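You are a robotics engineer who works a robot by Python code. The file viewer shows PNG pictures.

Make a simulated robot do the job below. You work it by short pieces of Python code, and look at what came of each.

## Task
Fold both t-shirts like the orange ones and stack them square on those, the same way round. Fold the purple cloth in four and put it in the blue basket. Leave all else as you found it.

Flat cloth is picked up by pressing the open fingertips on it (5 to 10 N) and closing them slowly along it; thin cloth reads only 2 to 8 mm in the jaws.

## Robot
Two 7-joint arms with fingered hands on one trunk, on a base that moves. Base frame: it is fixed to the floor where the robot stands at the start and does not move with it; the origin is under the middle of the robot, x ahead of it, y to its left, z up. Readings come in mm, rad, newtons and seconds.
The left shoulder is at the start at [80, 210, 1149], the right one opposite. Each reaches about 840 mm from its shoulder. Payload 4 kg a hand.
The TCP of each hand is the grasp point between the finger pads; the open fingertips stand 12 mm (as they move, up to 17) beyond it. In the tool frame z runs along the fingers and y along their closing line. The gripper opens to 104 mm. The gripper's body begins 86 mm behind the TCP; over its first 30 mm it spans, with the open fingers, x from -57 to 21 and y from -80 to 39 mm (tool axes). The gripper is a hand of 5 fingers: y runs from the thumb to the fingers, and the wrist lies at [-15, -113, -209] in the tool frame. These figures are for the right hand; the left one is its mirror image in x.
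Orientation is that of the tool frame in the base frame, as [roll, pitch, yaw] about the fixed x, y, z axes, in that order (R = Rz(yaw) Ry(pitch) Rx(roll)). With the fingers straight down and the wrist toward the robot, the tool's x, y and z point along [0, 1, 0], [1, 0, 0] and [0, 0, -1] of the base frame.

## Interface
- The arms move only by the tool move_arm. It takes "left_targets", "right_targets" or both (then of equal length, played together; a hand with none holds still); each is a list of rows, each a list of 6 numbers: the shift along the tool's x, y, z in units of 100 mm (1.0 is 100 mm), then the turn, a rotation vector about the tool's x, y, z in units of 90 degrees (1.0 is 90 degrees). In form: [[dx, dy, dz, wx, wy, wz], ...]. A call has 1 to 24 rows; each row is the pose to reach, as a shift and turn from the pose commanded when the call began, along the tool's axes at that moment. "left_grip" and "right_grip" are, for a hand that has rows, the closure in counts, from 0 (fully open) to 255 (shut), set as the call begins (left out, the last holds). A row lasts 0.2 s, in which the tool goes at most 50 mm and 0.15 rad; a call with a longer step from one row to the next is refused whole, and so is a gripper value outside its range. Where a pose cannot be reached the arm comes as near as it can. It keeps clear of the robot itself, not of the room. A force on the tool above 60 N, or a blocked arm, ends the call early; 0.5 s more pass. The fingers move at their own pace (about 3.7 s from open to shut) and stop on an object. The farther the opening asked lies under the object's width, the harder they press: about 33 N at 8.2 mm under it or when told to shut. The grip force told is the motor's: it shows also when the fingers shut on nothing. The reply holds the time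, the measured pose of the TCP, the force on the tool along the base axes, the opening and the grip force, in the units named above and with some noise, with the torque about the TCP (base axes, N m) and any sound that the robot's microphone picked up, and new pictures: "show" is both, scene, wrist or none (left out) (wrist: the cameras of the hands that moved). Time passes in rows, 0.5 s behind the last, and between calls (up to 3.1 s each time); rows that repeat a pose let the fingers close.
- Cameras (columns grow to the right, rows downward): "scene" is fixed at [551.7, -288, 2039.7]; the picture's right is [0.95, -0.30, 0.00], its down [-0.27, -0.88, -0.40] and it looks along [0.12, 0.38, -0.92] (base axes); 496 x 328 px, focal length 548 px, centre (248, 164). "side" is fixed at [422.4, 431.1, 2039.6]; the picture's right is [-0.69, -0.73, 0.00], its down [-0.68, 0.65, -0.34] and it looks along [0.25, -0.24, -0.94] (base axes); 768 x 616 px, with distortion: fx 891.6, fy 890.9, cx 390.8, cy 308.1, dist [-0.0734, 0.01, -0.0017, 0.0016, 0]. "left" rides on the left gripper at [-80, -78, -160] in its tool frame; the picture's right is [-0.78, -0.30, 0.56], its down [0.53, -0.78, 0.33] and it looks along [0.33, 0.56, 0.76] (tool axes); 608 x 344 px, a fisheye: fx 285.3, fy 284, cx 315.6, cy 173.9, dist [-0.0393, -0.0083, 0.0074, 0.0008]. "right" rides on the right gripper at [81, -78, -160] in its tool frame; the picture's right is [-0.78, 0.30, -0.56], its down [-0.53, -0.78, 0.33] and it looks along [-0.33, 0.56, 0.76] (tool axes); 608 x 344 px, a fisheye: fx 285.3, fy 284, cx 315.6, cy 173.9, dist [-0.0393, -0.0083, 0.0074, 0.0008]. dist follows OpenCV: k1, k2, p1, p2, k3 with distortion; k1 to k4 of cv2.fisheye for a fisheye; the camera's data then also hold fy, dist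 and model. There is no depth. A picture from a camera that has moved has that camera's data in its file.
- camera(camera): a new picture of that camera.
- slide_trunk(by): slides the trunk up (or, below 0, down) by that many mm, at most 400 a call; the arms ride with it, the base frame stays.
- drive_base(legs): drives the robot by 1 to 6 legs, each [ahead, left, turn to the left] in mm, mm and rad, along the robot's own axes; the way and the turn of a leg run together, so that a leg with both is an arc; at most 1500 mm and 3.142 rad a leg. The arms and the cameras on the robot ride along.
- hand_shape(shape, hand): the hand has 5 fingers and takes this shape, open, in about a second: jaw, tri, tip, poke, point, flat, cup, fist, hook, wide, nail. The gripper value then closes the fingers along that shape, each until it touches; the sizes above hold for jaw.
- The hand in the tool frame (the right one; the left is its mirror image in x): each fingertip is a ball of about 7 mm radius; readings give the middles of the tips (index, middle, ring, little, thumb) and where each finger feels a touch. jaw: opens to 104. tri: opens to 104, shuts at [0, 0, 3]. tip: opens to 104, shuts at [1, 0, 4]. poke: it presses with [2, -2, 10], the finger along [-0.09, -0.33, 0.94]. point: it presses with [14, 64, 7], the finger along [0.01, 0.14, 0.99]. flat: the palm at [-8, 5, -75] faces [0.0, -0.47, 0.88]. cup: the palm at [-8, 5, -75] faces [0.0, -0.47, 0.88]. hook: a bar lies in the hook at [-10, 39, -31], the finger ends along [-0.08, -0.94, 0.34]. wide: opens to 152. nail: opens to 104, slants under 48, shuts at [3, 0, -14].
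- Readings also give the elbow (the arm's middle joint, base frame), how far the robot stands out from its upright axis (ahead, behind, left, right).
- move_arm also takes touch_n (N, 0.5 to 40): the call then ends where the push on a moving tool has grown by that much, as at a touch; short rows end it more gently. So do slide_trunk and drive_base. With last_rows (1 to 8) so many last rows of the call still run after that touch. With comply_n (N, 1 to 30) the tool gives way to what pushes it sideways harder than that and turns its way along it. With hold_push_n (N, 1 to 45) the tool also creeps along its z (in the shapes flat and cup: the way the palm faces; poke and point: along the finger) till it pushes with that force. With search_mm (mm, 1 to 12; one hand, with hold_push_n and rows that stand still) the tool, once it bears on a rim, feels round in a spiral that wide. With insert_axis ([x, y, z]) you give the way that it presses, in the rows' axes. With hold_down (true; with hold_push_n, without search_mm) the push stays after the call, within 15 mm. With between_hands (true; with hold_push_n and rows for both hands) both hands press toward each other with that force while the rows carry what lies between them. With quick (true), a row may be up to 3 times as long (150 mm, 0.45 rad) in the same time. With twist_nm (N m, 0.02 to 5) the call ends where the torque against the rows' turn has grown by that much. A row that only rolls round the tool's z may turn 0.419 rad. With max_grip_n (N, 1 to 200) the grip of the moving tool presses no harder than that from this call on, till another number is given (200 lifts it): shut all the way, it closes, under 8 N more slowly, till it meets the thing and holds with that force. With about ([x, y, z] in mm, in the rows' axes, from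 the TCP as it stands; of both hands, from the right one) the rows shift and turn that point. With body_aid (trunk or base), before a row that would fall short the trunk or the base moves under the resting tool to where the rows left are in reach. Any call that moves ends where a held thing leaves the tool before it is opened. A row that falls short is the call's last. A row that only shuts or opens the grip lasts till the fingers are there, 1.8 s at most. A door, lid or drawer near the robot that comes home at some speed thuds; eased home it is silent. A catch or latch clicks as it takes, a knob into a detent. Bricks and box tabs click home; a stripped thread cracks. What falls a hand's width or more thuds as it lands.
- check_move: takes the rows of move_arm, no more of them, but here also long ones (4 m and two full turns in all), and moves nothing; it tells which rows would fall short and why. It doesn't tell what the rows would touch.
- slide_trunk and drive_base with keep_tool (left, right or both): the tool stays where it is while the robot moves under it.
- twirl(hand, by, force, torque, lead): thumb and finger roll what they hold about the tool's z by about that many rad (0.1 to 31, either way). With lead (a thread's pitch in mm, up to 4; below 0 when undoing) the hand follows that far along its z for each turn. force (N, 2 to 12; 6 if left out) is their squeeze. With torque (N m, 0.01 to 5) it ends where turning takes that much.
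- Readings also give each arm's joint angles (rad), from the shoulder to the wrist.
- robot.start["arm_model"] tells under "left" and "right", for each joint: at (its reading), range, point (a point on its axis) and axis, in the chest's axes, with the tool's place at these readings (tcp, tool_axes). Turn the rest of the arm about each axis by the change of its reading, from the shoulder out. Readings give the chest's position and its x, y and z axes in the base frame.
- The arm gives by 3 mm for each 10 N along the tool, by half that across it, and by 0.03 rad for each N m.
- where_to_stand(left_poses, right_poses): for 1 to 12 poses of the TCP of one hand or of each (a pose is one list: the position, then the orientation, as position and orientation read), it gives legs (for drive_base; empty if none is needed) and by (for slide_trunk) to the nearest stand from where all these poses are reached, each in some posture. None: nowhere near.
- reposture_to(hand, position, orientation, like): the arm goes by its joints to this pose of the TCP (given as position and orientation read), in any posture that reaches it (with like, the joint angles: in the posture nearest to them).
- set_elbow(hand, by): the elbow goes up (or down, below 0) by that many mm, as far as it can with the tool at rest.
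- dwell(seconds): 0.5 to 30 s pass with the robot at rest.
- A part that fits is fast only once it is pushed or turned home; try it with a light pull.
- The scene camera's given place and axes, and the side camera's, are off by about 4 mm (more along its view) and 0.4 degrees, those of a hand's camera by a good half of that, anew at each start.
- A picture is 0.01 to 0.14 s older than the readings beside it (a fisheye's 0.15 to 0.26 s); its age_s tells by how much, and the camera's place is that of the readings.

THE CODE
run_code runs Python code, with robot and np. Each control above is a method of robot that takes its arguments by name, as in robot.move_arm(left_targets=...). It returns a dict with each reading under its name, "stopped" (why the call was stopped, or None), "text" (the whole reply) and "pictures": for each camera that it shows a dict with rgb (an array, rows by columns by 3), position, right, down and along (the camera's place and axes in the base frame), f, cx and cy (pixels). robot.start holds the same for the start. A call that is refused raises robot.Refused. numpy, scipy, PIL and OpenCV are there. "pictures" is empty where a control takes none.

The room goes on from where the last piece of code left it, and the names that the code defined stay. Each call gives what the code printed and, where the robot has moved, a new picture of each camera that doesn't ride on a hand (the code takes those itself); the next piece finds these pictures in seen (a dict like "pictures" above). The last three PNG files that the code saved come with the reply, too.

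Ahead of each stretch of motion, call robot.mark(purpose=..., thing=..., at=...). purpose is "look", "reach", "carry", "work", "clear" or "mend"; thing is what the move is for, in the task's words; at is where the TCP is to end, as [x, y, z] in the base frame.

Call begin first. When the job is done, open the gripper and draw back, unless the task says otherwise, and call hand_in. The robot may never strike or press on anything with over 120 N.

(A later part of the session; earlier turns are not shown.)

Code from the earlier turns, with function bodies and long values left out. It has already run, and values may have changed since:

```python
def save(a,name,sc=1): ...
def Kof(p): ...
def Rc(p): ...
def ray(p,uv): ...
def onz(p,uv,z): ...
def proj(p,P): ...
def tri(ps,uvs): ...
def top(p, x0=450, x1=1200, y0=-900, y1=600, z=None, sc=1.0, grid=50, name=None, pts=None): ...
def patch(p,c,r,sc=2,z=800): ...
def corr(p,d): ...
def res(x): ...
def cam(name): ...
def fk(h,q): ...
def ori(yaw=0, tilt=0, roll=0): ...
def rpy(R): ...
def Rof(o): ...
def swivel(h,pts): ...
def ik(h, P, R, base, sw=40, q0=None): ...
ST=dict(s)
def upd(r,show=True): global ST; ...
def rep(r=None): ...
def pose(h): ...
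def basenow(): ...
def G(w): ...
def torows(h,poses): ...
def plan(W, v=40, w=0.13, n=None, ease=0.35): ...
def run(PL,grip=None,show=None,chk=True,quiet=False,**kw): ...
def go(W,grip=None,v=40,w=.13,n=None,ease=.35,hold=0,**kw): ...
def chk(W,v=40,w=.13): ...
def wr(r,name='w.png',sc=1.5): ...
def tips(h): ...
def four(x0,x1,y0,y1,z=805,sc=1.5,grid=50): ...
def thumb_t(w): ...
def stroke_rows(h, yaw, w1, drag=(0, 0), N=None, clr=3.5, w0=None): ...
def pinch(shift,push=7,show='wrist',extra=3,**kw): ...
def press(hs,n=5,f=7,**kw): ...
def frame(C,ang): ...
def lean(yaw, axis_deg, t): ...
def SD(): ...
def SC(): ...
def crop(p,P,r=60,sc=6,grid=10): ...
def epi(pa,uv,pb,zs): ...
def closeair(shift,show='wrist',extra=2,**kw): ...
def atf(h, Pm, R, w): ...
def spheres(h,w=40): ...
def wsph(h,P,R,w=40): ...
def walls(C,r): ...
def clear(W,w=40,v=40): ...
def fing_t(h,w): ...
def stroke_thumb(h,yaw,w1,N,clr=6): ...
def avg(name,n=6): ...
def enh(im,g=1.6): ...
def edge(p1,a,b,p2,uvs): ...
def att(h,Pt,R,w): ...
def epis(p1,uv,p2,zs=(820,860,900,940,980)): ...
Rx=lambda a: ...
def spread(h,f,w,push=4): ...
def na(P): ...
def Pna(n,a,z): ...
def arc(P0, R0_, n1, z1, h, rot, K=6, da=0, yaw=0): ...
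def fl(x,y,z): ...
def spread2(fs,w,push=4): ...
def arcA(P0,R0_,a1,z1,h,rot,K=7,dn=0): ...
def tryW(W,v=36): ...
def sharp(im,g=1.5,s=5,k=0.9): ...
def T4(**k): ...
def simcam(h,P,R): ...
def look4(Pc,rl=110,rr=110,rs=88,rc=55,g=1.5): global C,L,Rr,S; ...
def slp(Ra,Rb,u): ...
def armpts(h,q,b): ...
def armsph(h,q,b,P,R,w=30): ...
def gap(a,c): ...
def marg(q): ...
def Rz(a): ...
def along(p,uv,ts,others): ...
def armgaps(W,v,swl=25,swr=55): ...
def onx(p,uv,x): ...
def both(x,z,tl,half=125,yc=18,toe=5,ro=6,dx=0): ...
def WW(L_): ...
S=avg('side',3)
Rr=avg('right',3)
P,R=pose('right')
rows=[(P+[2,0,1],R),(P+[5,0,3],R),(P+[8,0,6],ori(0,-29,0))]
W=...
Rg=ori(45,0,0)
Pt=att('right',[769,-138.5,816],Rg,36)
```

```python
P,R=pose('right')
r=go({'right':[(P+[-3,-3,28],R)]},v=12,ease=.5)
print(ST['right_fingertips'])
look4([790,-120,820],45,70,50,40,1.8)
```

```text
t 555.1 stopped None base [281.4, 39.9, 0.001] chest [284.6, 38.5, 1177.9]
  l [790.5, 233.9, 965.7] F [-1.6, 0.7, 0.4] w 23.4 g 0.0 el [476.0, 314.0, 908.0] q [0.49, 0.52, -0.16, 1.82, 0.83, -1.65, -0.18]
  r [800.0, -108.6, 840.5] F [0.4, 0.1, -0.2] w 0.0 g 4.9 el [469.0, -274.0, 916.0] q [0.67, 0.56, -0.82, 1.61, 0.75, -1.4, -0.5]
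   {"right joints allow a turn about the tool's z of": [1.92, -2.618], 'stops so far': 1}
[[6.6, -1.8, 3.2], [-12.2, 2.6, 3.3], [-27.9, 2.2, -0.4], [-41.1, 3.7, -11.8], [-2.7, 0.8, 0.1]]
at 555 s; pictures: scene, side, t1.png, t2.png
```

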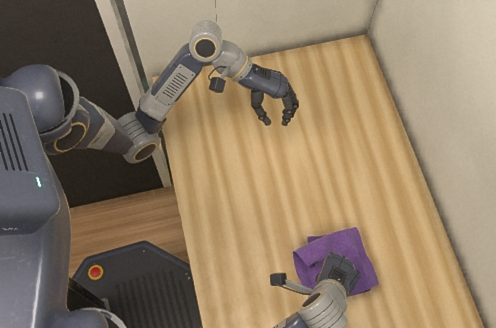

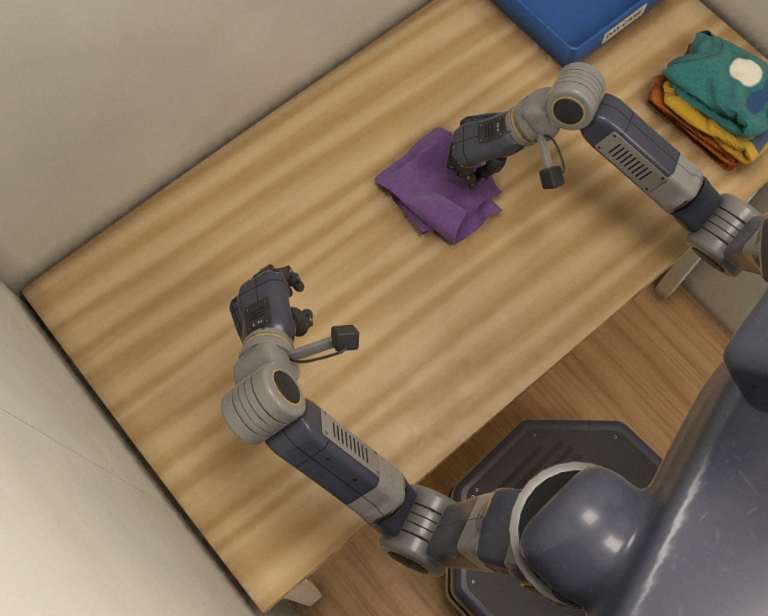

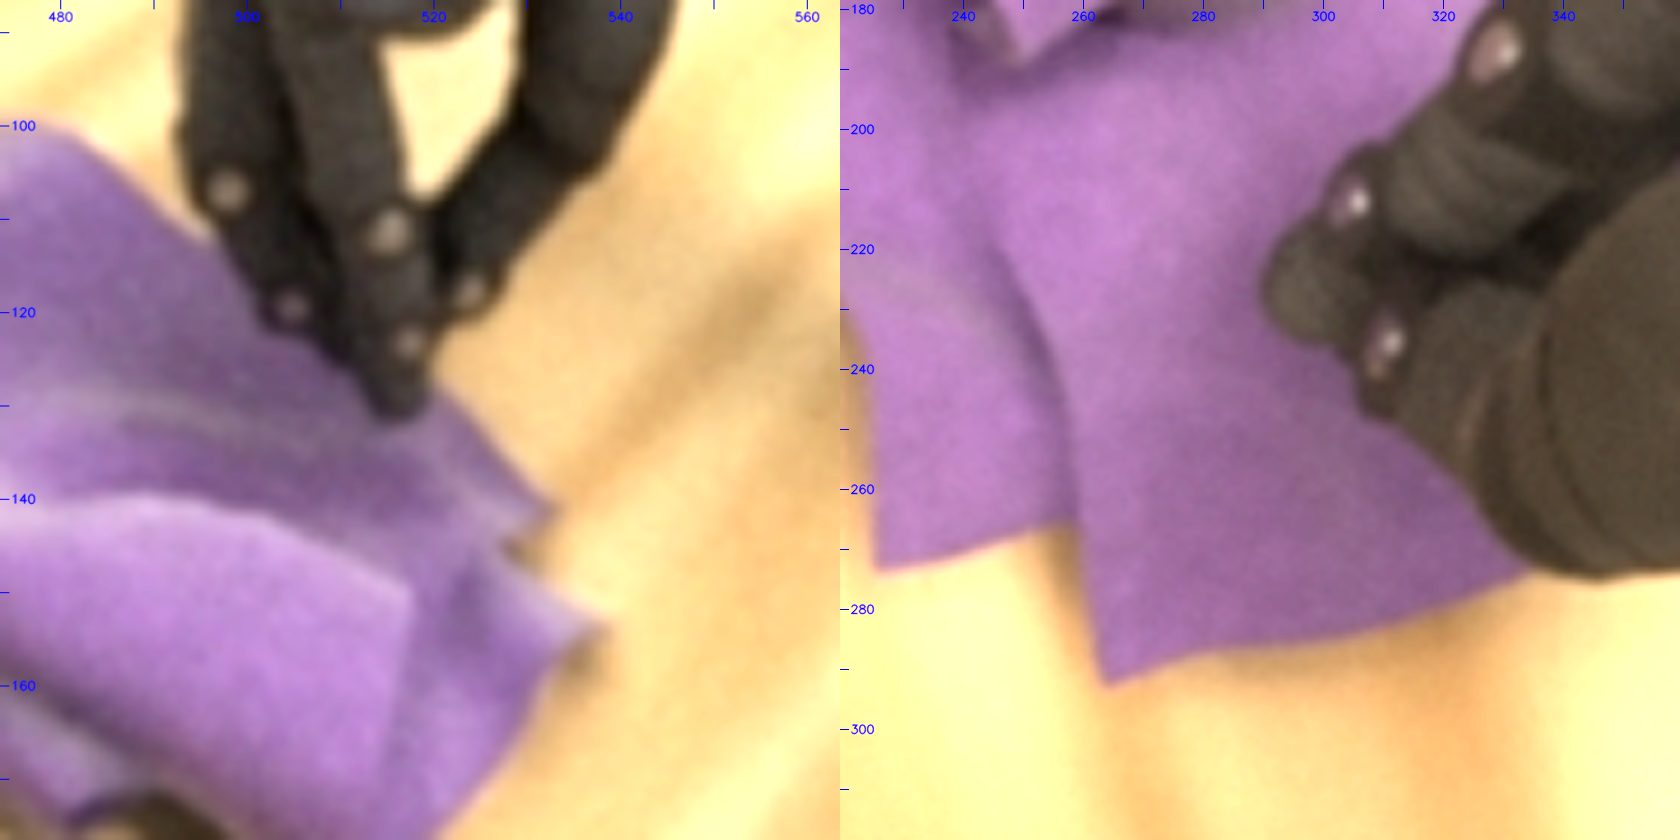

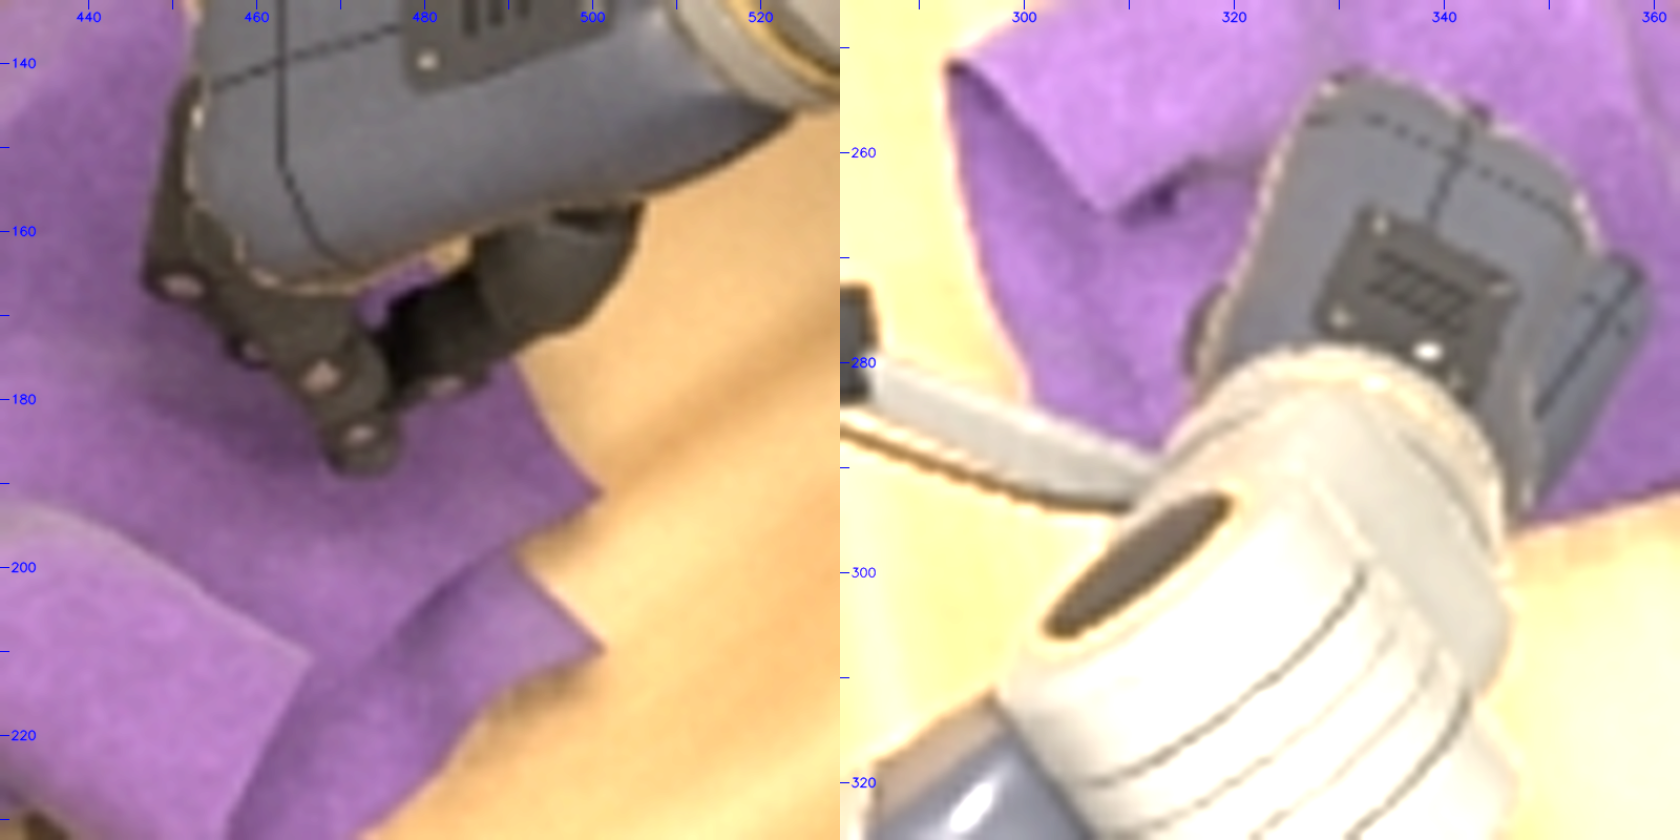

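```python
P2=T4(L=(538,154),S=(501.5,210),R=(226,274));P1=T4(L=(533,141),S=(501.5,191),R=(264,293))
qR=np.array(ST['right_joint angles'])
for bx in (50,80,110):
    bb=(bx,40,0,1178)
    for P,R in (([494,-107,810],ori(40,55,0)),([494,-107,810],ori(40,65,0)),([505,-100,810],ori(0,55,0)),([505,-100,810],ori(0,65,0))):
        for sw in (20,45):
            q,e,el,s=ik('right',P,R,bb,sw,np.array([.7,0,-.8,1.8,0,-.8,0]));print(bx,sw,q.round(2),round(e,1),round(marg(q),2),el.round(0),armpts('right',q,bb)[5].round(0))
print(ST['stands out'])
```

```text
{'L': (538, 154), 'S': (501.5, 210), 'R': (226, 274)} [ 744. -121.  799.] [2.4 1.9 0.8] dist to grip 395.0
{'L': (533, 141), 'S': (501.5, 191), 'R': (264, 293)} [ 767. -145.  799.] [1.4 1.4 0.5] dist to grip 415.0
50 20 [-0.51 -0.29  0.7   1.53  2.   -0.96 -1.92] 0.0 0.86 [  34. -209.  895.] [ 323. -271.  837.]
50 45 [-1.05 -0.51  0.89  1.53  2.48 -0.72 -2.17] 0.0 0.38 [  36. -301.  923.] [ 323. -271.  837.]
50 20 [-0.55 -0.26  0.74  1.36  2.24 -1.1  -2.15] 0.0 0.62 [  44. -207.  891.] [ 322. -271.  796.]
50 45 [-1.09 -0.46  0.9   1.36  2.71 -0.93 -2.4 ] 0.0 0.15 [  47. -293.  915.] [ 322. -271.  796.]
50 20 [-0.99 -0.46  0.32  1.67  1.27  0.74 -1.02] 0.0 0.69 [  40. -293.  917.] [ 269. -115.  837.]
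50 45 [-1.58 -0.6   0.53  1.67  1.6   1.06 -1.07] 0.0 0.29 [ 119. -355.  940.] [ 269. -115.  837.]
50 20 [-1.   -0.42  0.31  1.5   0.98  0.92 -0.75] 0.0 0.73 [  48. -285.  911.] [ 267. -115.  796.]
50 45 [-1.59 -0.54  0.52  1.5   1.36  1.19 -0.88] 0.0 0.27 [ 122. -341.  930.] [ 267. -115.  796.]
80 20 [-0.26 -0.35  0.51  1.59  1.97 -1.02 -1.93] 0.0 0.8 [  40. -192.  902.] [ 323. -271.  837.]
80 45 [-0.84 -0.54  0.74  1.59  2.43 -0.77 -2.16] 0.0 0.44 [  37. -287.  928.] [ 323. -271.  837.]
80 20 [-0.27 -0.31  0.53  1.42  2.2  -1.16 -2.14] 0.0 0.67 [  51. -191.  898.] [ 322. -271.  796.]
80 45 [-0.87 -0.49  0.74  1.42  2.65 -0.97 -2.39] 0.0 0.21 [  48. -280.  920.] [ 322. -271.  796.]
80 20 [-1.   -0.54  0.23  1.71  1.28  0.84 -1.01] 0.0 0.61 [  62. -312.  930.] [ 269. -115.  837.]
80 45 [-1.56 -0.65  0.41  1.71  1.6   1.17 -1.06] 0.0 0.31 [ 148. -367.  949.] [ 269. -115.  837.]
80 20 [-1.01 -0.49  0.22  1.54  1.02  1.02 -0.78] 0.0 0.66 [  70. -303.  922.] [ 267. -115.  796.]
80 45 [-1.57 -0.59  0.4   1.54  1.39  1.3  -0.9 ] 0.0 0.29 [ 151. -353.  938.] [ 267. -115.  796.]
110 20 [-0.04 -0.42  0.39  1.64  1.94 -1.1  -1.94] 0.0 0.73 [  49. -169.  911.] [ 323. -271.  837.]
110 45 [-0.63 -0.58  0.61  1.64  2.36 -0.84 -2.15] 0.0 0.51 [  38. -267.  935.] [ 323. -271.  837.]
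110 20 [-0.05 -0.37  0.39  1.47  2.14 -1.24 -2.14] 0.0 0.72 [  61. -170.  905.] [ 322. -271.  796.]
110 45 [-0.65 -0.52  0.61  1.47  2.56 -1.03 -2.36] 0.0 0.3 [  51. -261.  925.] [ 322. -271.  796.]
110 20 [-1.08 -0.62  0.16  1.75  1.32  0.99 -1.02] 0.0 0.54 [  96. -337.  944.] [ 269. -115.  837.]
110 45 [-1.61 -0.7   0.31  1.75  1.62  1.32 -1.06] 0.0 0.25 [ 191. -378.  960.] [ 269. -115.  837.]
110 20 [-1.09 -0.56  0.16  1.58  1.1   1.15 -0.83] 0.0 0.59 [ 104. -326.  934.] [ 267. -115.  796.]
110 45 [-1.63 -0.63  0.3   1.58  1.44  1.44 -0.92] 0.0 0.24 [ 193. -364.  947.] [ 267. -115.  796.]
[580.0, 270.0, 380.0, 380.0]
at 555 s; pictures: none, as the robot has not moved
```

```python
for bx in (20,50,80):
    bb=(bx,40,0,1178)
    for P,R in (([494,-107,806],ori(40,38,0)),([505,-100,806],ori(0,38,0)),([505,-100,806],ori(0,32,0))):
        for sw in (20,40):
            q,e,el,s=ik('right',P,R,bb,sw,qR);print(bx,sw,q.round(2),round(e,1),round(marg(q),2),el.round(0),armpts('right',q,bb)[5].round(0))
```

```text
20 20 [-0.37 -0.11  0.65  1.66  1.32 -1.   -1.4 ] 0.0 0.91 [  48. -178.  882.] [ 337. -259.  901.]
20 40 [-0.56 -0.13  0.81  1.66  1.35 -0.97 -1.39] 0.0 0.91 [  45. -187.  882.] [ 336. -259.  901.]
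20 20 [-0.7  -0.3   0.3   1.81 -0.98 -0.45  1.13] 0.1 0.76 [  12. -236.  897.] [ 287. -115.  901.]
20 40 [-0.83 -0.32  0.39  1.81 -0.99 -0.49  1.19] 0.2 0.76 [  17. -248.  899.] [ 287. -115.  901.]
20 20 [-0.6  -0.25  0.26  1.85 -0.63 -0.53  0.75] 0.0 0.72 [  18. -220.  892.] [ 298. -115.  923.]
20 40 [-0.87 -0.28  0.46  1.85 -0.67 -0.58  0.87] 0.2 0.72 [  27. -242.  894.] [ 298. -115.  923.]
50 20 [-0.26 -0.22  0.53  1.73  1.38 -0.98 -1.42] 0.1 0.83 [  46. -183.  889.] [ 337. -259.  901.]
50 40 [-0.4  -0.24  0.64  1.73  1.41 -0.94 -1.41] 0.0 0.83 [  43. -195.  890.] [ 337. -259.  901.]
50 20 [-0.46 -0.39  0.08  1.87 -1.09 -0.42  1.19] 0.2 0.7 [   9. -229.  908.] [ 287. -115.  901.]
50 40 [-0.58 -0.4   0.15  1.87 -1.1  -0.46  1.23] 0.3 0.7 [  14. -242.  908.] [ 287. -115.  901.]
50 20 [-0.41 -0.35  0.06  1.92 -0.71 -0.5   0.79] 0.1 0.65 [  16. -218.  903.] [ 298. -115.  923.]
50 40 [-0.93 -0.4   0.41  1.92 -0.79 -0.64  1.05] 0.2 0.65 [  42. -273.  908.] [ 298. -115.  923.]
80 20 [-0.4  -0.37  0.59  1.8   1.49 -0.88 -1.45] 0.0 0.76 [  40. -208.  904.] [ 337. -259.  901.]
80 40 [-0.57 -0.42  0.69  1.8   1.55 -0.8  -1.45] 0.0 0.74 [  37. -233.  909.] [ 337. -259.  901.]
80 20 [-0.71 -0.5   0.16  1.92 -1.23 -0.56  1.42] 0.1 0.64 [  33. -274.  924.] [ 287. -115.  901.]
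80 40 [-0.83 -0.52  0.22  1.92 -1.22 -0.61  1.46] 0.1 0.64 [  43. -290.  926.] [ 287. -115.  901.]
80 20 [-0.7  -0.47  0.19  1.98 -0.89 -0.6   1.09] 0.1 0.59 [  38. -267.  919.] [ 298. -115.  923.]
80 40 [-1.   -0.51  0.36  1.98 -0.91 -0.71  1.24] 0.1 0.59 [  64. -304.  925.] [ 298. -115.  923.]
at 555 s; pictures: none, as the robot has not moved
```

```python
robot.mark(purpose='mend',thing='purple cloth, slide it to the table edge',at=[553,-108,816])
Rg=ori(43,2,0)
r=go({'right':[(np.array([815,-108,836.]),Rg),(np.array([820,-108,819.]),Rg)]},grip={'right':20},v=8,ease=.5,quiet=True)
r=press(['right'],5,5,hold_down=True)
r=upd(robot.drive_base(legs=[[-230,0,0]]))
print(r['text'][-400:])
four(440,760,-230,70,z=805,sc=2.6)
```

```text
t 558.1 stopped None base [281.4, 39.9, 0.001] chest [284.2, 38.6, 1178.0]
  l [790.3, 234.0, 965.7] F [-1.6, 0.7, 0.4] w 23.4 g 0.2 el [476.0, 314.0, 908.0] q [0.49, 0.52, -0.16, 1.82, 0.83, -1.65, -0.18]
  r [818.9, -108.7, 816.7] F [0.8, -1.2, 3.7] w 16.9 g 0.0 el [468.0, -269.0, 914.0] q [0.65, 0.54, -0.81, 1.51, 0.74, -1.29, -0.53]
   {"right joints allow a turn about the tool's z of": [3.665, -2.443], 'stops so far': 1}
t 562.5 stopped None base [48.4, 39.6, 0.002] chest [53.3, 38.2, 1177.9]
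  l [559.6, 233.6, 965.3] F [-1.1, 1.1, 1.0] w 23.4 g 0.0 el [245.0, 313.0, 908.0] q [0.49, 0.52, -0.16, 1.81, 0.84, -1.65, -0.18]
  r [588.1, -108.6, 816.0] F [-1.3, -0.2, 3.4] w 20.2 g 0.0 el [237.0, -269.0, 914.0] q [0.64, 0.55, -0.81, 1.51, 0.74, -1.29, -0.53]
   {'stops so far': 1}
-12.1], [0.4, -17.6, 2.8]]
right_joint angles: [0.644, 0.545, -0.806, 1.51, 0.742, -1.292, -0.531]
right_elbow: [237.0, -269.0, 914.0]
trunk travel left (down, up): [-553.0, 287.0]
robot x, y, heading: [48.4, 39.6, 0.002]
stands out: [600.0, 270.0, 380.0, 370.0]
chest position: [53.3, 38.2, 1177.9]
chest axes: [[1.0, 0.0014, -0.0023], [-0.0014, 1.0, -0.0001], [0.0023, 0.0001, 1.0]]
stops so far: 1
at 562 s; pictures: scene, side, t1.png, t2.png
```

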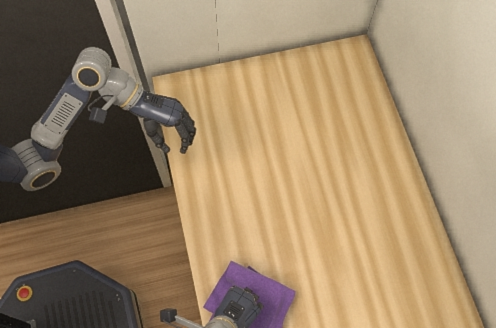

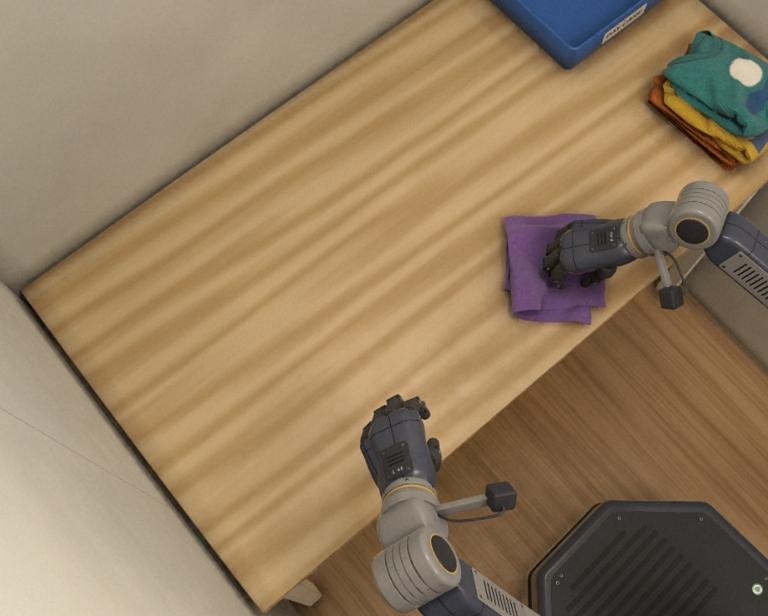

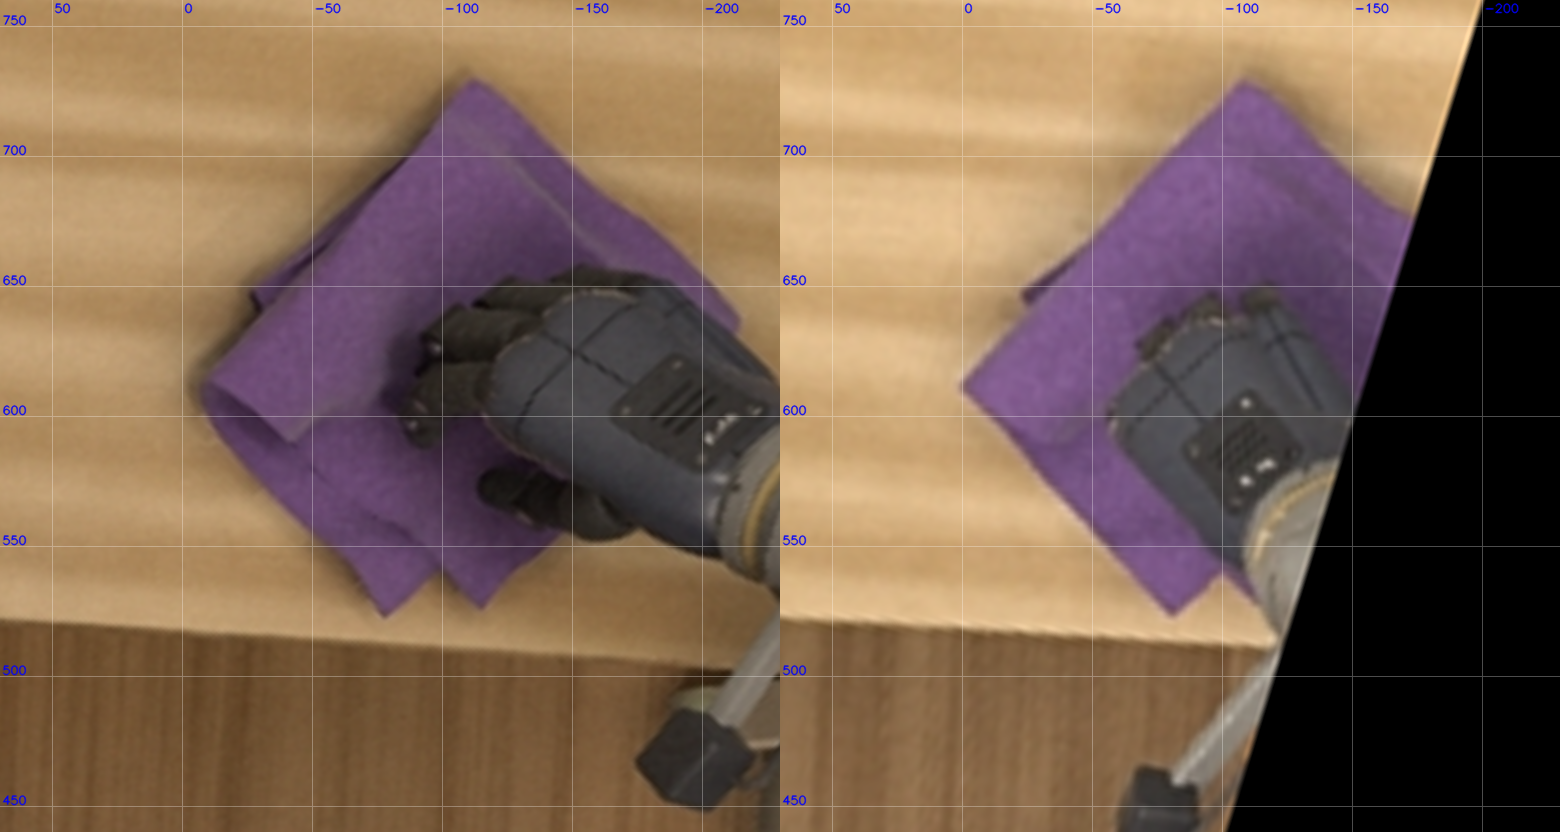

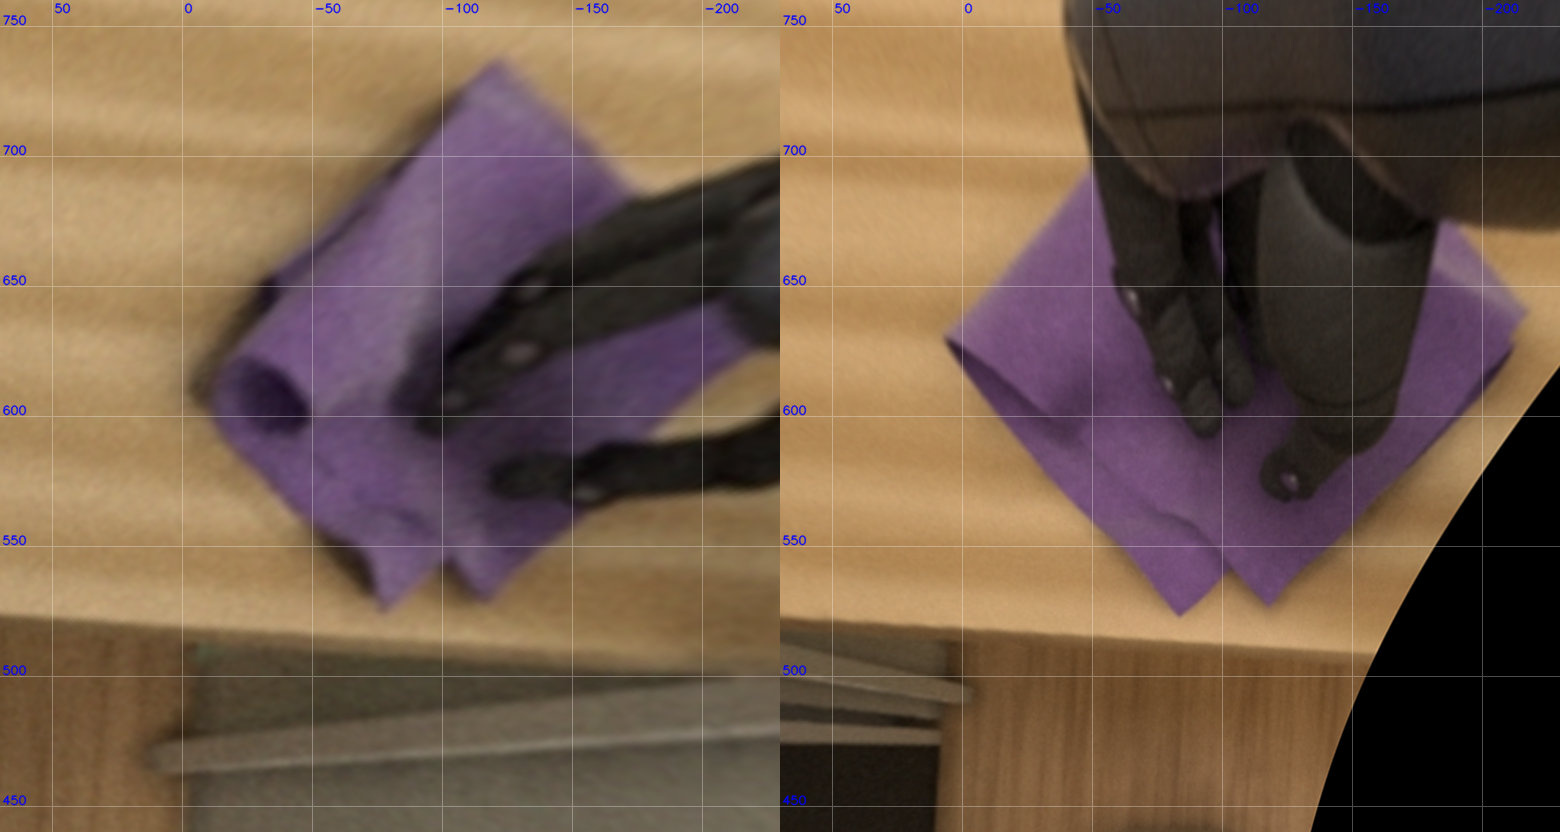

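```python
P,R=pose('right')
r=go({'right':[(P+[-52,0,0],R)]},v=10,ease=.6,hold_push_n=4.5)
four(430,750,-230,70,z=802,sc=2.6)
print(tips('right').round(0))
```

```text
t 564.2 stopped None base [48.3, 39.7, 0.002] chest [52.8, 38.4, 1178.0]
  l [559.4, 233.8, 965.3] F [-1.2, 1.1, 1.0] w 23.4 g 0.2 el [245.0, 313.0, 908.0] q [0.49, 0.52, -0.16, 1.81, 0.84, -1.65, -0.18]
  r [536.9, -109.0, 815.6] F [1.3, 0.0, 5.1] w 20.5 g 0.1 el [189.0, -248.0, 893.0] q [0.76, 0.37, -0.83, 1.71, 0.66, -1.38, -0.57]
   {"right joints allow a turn about the tool's z of": [1.92, -2.967], 'stops so far': 1}
[[ 545.  -93.  812.]
 [ 557. -106.  812.]
 [ 568. -118.  817.]
 [ 580. -128.  828.]
 [ 525. -120.  812.]]
at 564 s; pictures: scene, side, t1.png, t2.png
```

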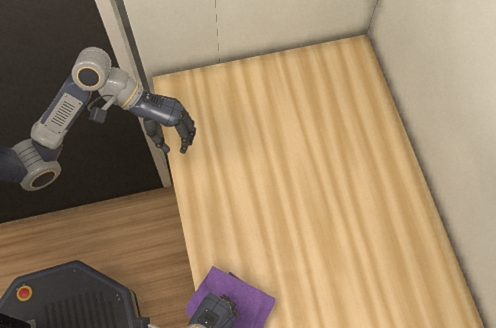

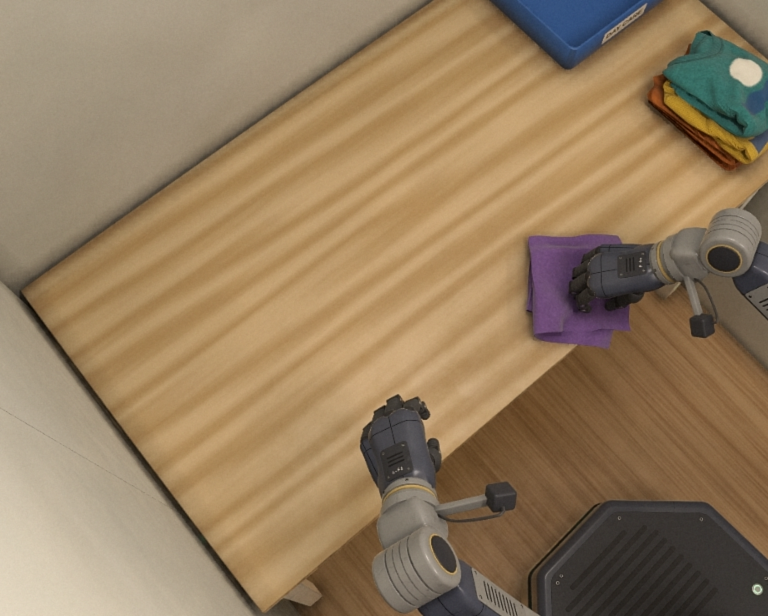

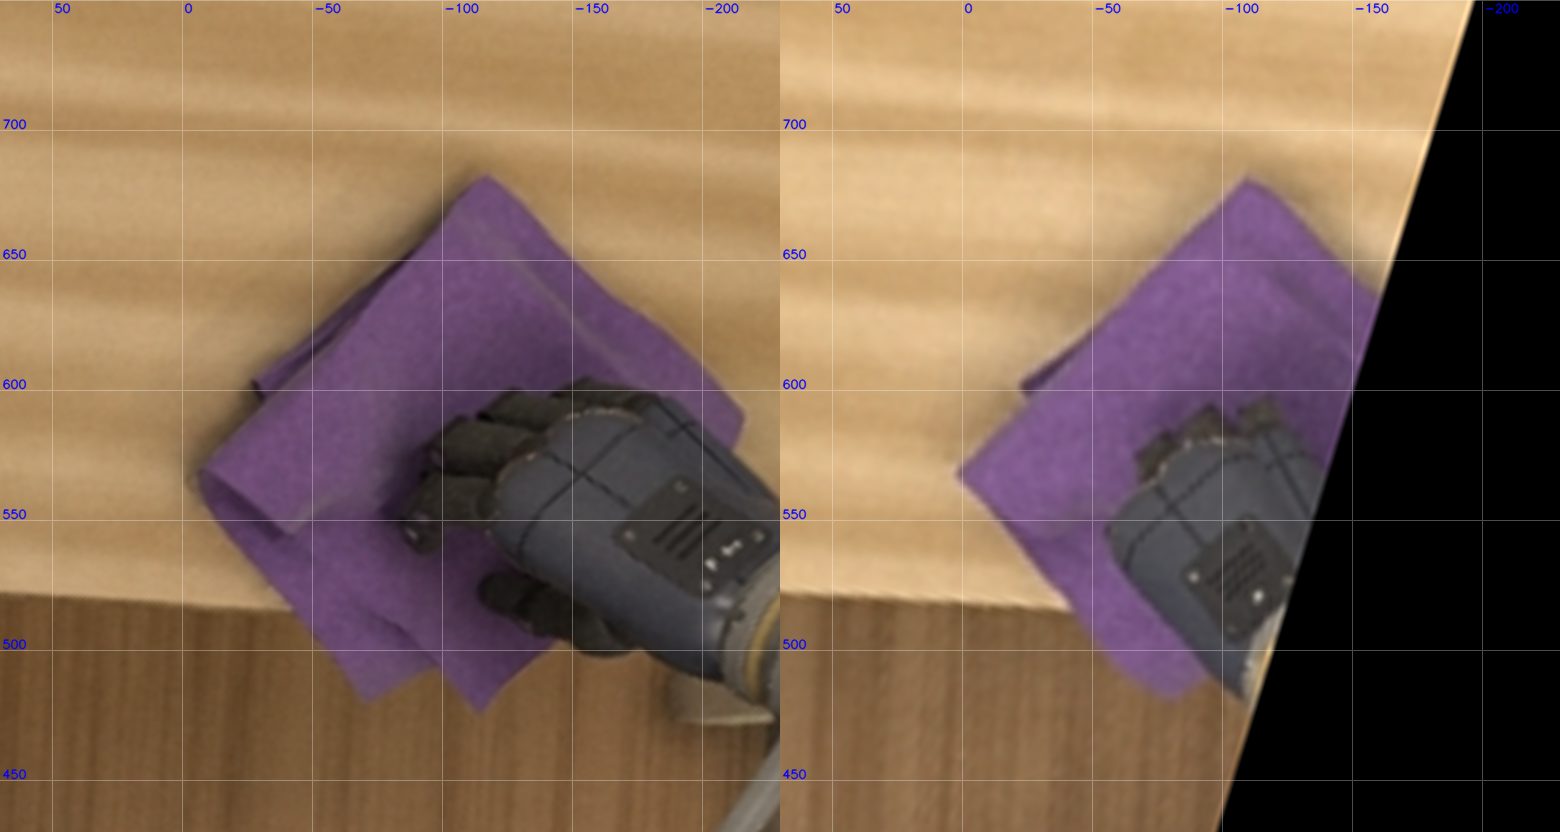

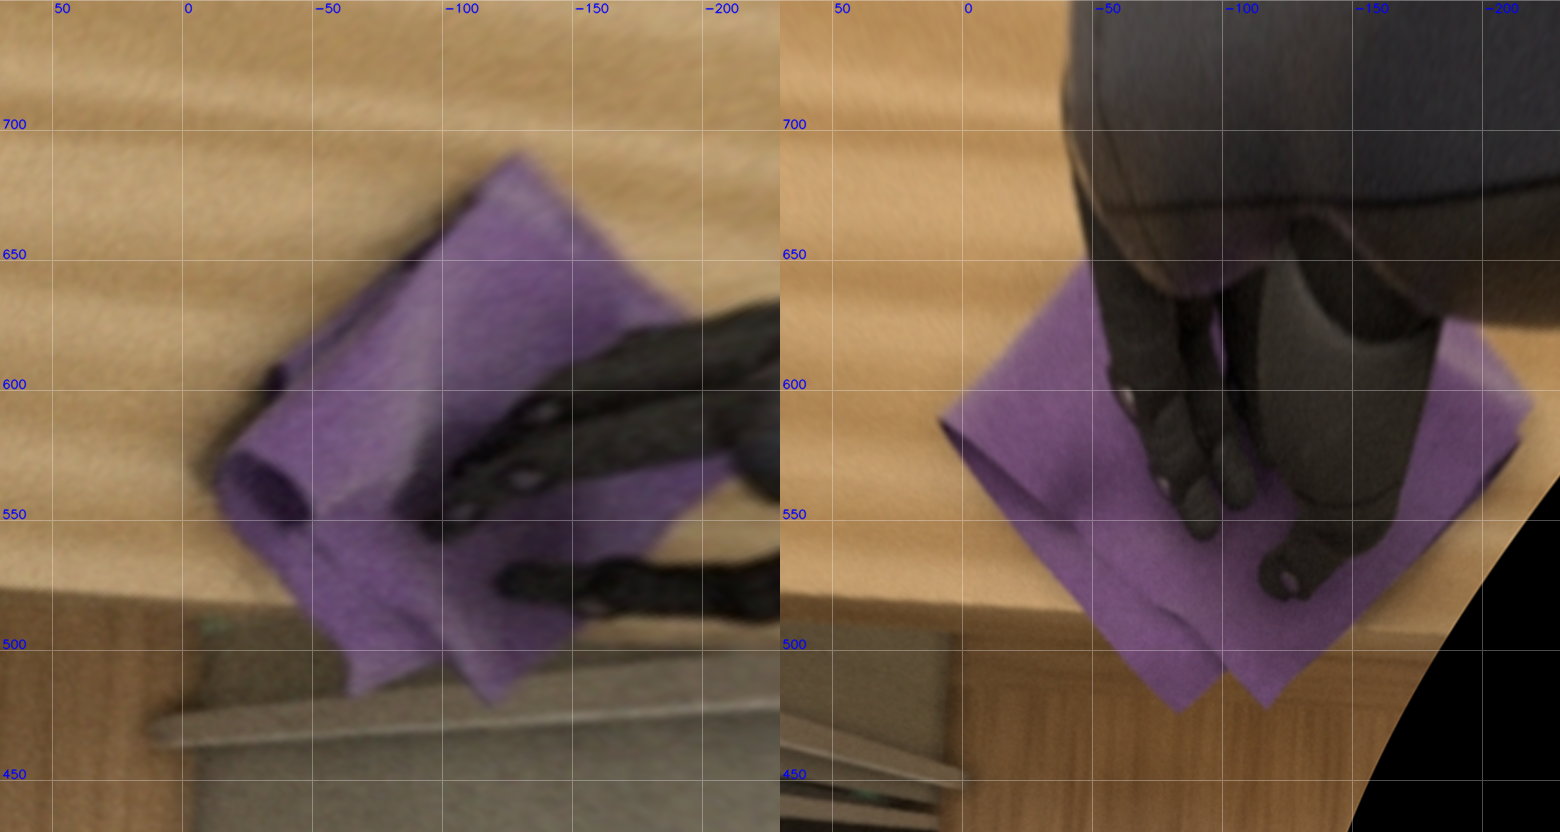

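```python
P,R=pose('right')
Rg=ori(-8,40,0)
pre=att('right',[450,-115,786],Rg,34)
W={'right':[(P+[-3,0,22],slp(R,Rg,.06)),(np.array([490,-113,852.]),slp(R,Rg,.55)),(np.array([462,-116,828.]),slp(R,Rg,.92)),pre]}
chk(W,20);clear(W,34,20)
robot.mark(purpose='reach',thing='purple cloth, overhanging top corner',at=[506,-121,800])
r=go(W,grip={'right':34},v=20,ease=.6)
look4([490,-105,800],45,70,50,40,1.7)
print(tips('right').round(0))
```

```text
11 every row is in reach
right fingertips at the last pose, as now bent (base frame): [[483.0, -113.0, 809.0], [481.0, -130.0, 809.0], [476.0, -147.0, 812.0], [468.0, -161.0, 823.0], [456.0, -116.0, 788.0]]
hand-hand [294, 293, 296, 300, 306, 313, 321, 323, 318, 315, 312] walls b/l/r [521. 127. 383.]
t 569.9 stopped None base [48.3, 39.7, 0.002] chest [52.2, 38.6, 1177.2]
  l [559.5, 234.0, 965.3] F [-0.2, 1.2, -0.1] w 23.4 g 0.1 el [245.0, 314.0, 907.0] q [0.49, 0.52, -0.16, 1.81, 0.84, -1.65, -0.18]
  r [467.0, -117.6, 801.6] F [-1.5, 0.2, -0.9] w 32.0 g 0.1 el [-46.0, -163.9, 935.0] q [0.08, -0.57, -0.3, 1.9, -1.64, -0.34, 1.55]
   {"right joints allow a turn about the tool's z of": [3.316, -0.175], 'stops so far': 1}
[[ 488. -115.  813.]
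 [ 487. -131.  814.]
 [ 481. -147.  817.]
 [ 475. -162.  828.]
 [ 449. -115.  783.]]
at 570 s; pictures: scene, side, t1.png, t2.png
```

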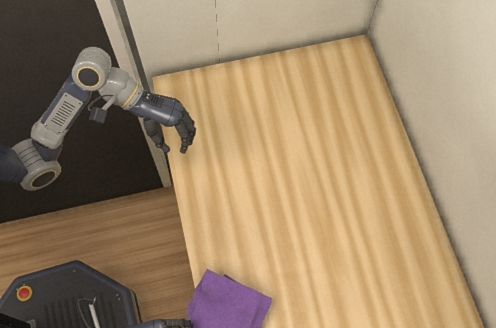

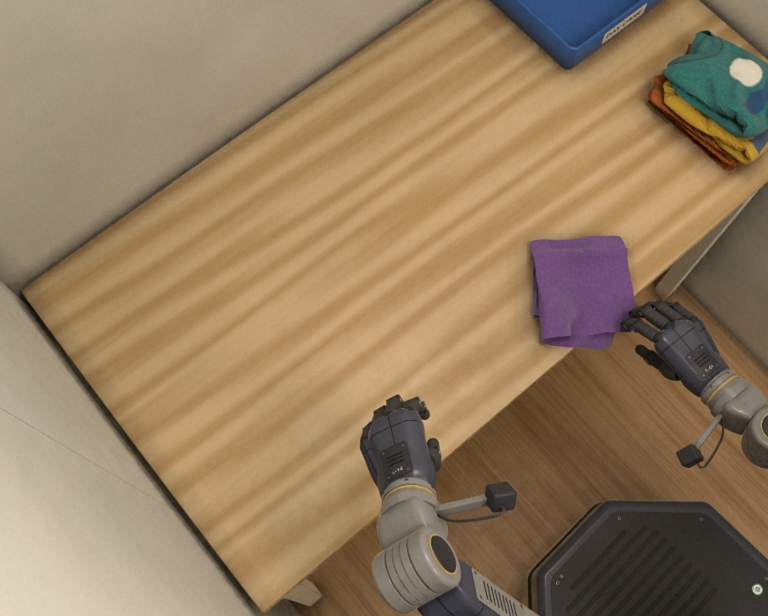

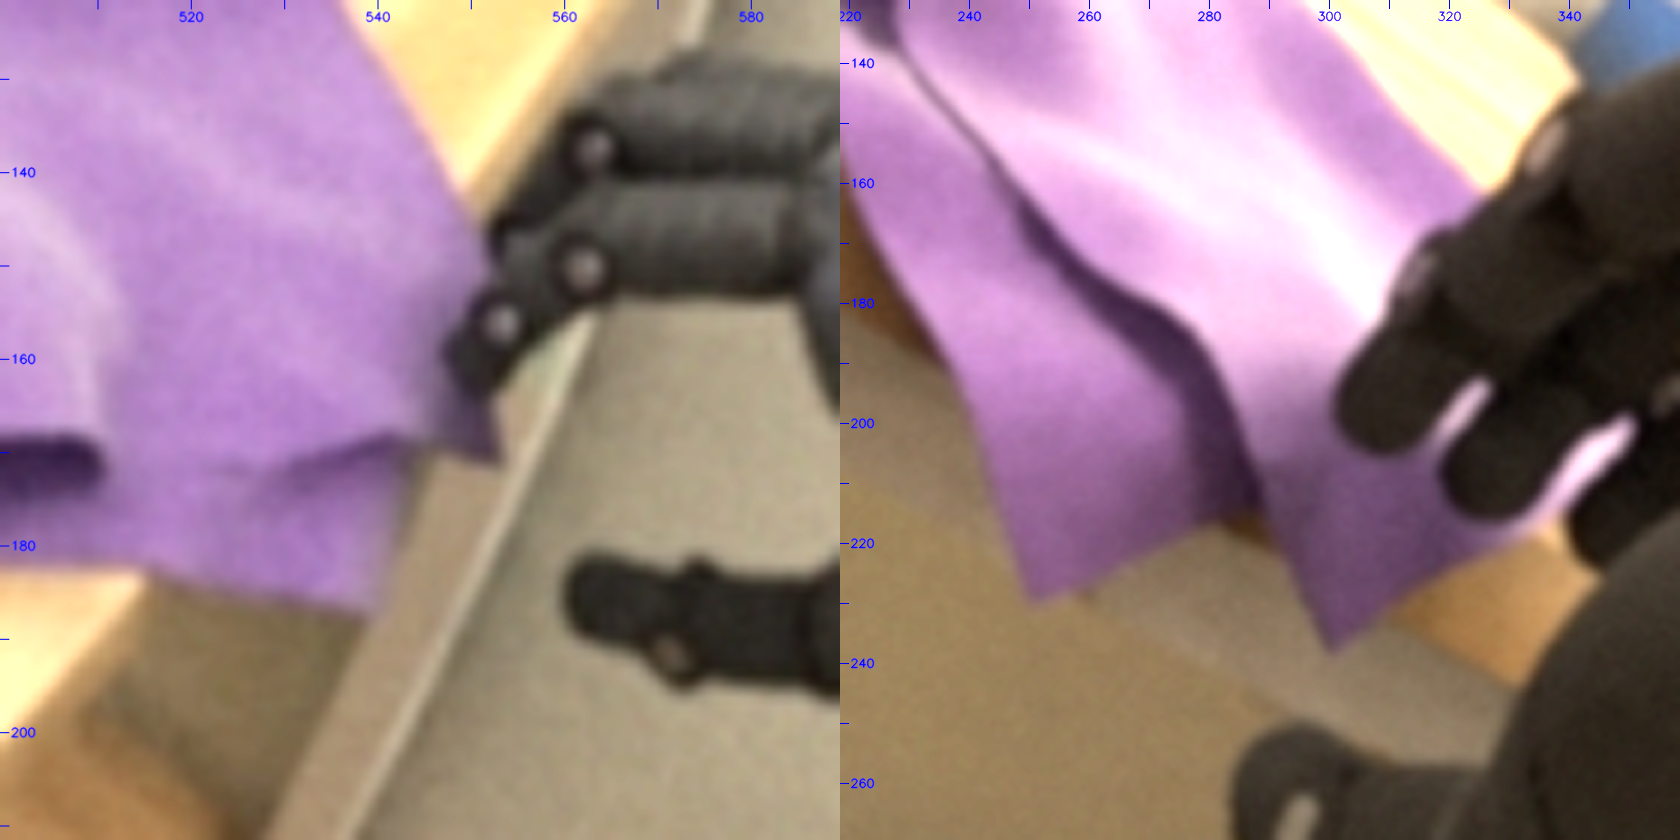

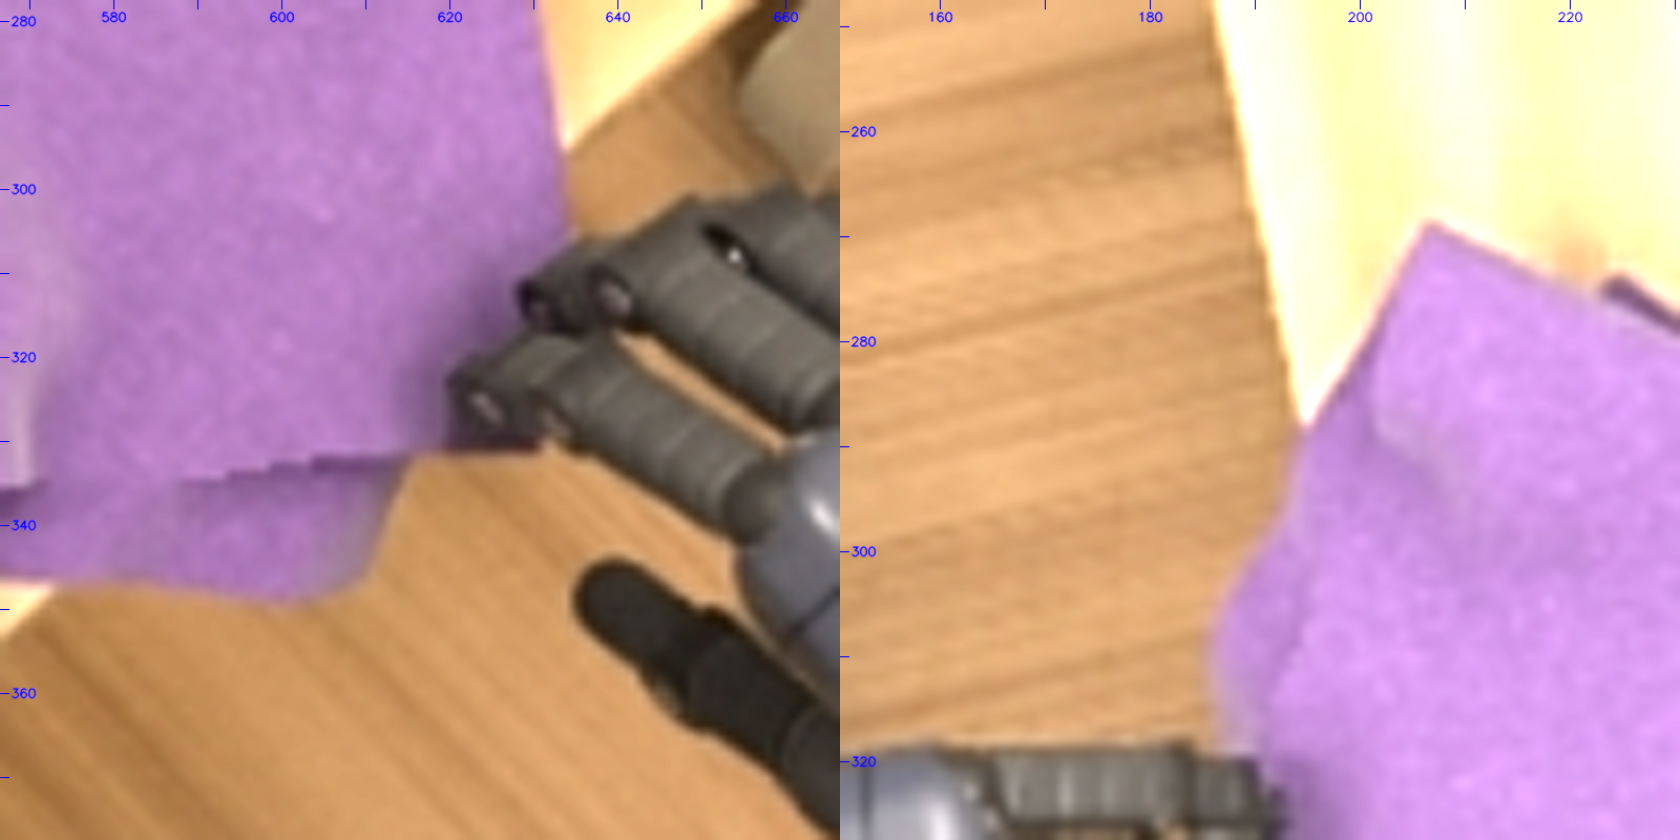

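```python
P1=T4(L=(553,171),R=(301,238),S=(630,331));P2=T4(L=(539,187),R=(251,230))
T4(L=(543,168),R=(278,185),S=(612,331))
print(edge(S,(630,331),(600,332),Rr,[(295,225),(289,210),(283,195),(275,183),(260,175)]).round(0))
print(edge(S,(634,310),(632,285),Rr,[(310,231),(320,224),(333,219)]).round(0))
four(430,750,-230,70,z=802,sc=2.6)
```

```text
{'L': (553, 171), 'R': (301, 238), 'S': (630, 331)} [ 476. -124.  784.] [1.9 1.2 2. ] dist to grip 410.0
{'L': (539, 187), 'R': (251, 230)} [487. -94. 765.] [0.1 0.1] dist to grip 391.0
{'L': (543, 168), 'R': (278, 185), 'S': (612, 331)} [493. -93. 806.] [0.9 1.4 0.5] dist to grip 369.0
[[ 479. -115.  790.]
 [ 484. -107.  796.]
 [ 489.  -98.  802.]
 [ 496.  -90.  804.]
 [ 506.  -80.  800.]]
[[ 468. -121.  796.]
 [ 481. -133.  799.]
 [ 504. -156.  798.]]
at 570 s; pictures: t1.png, t2.png
```

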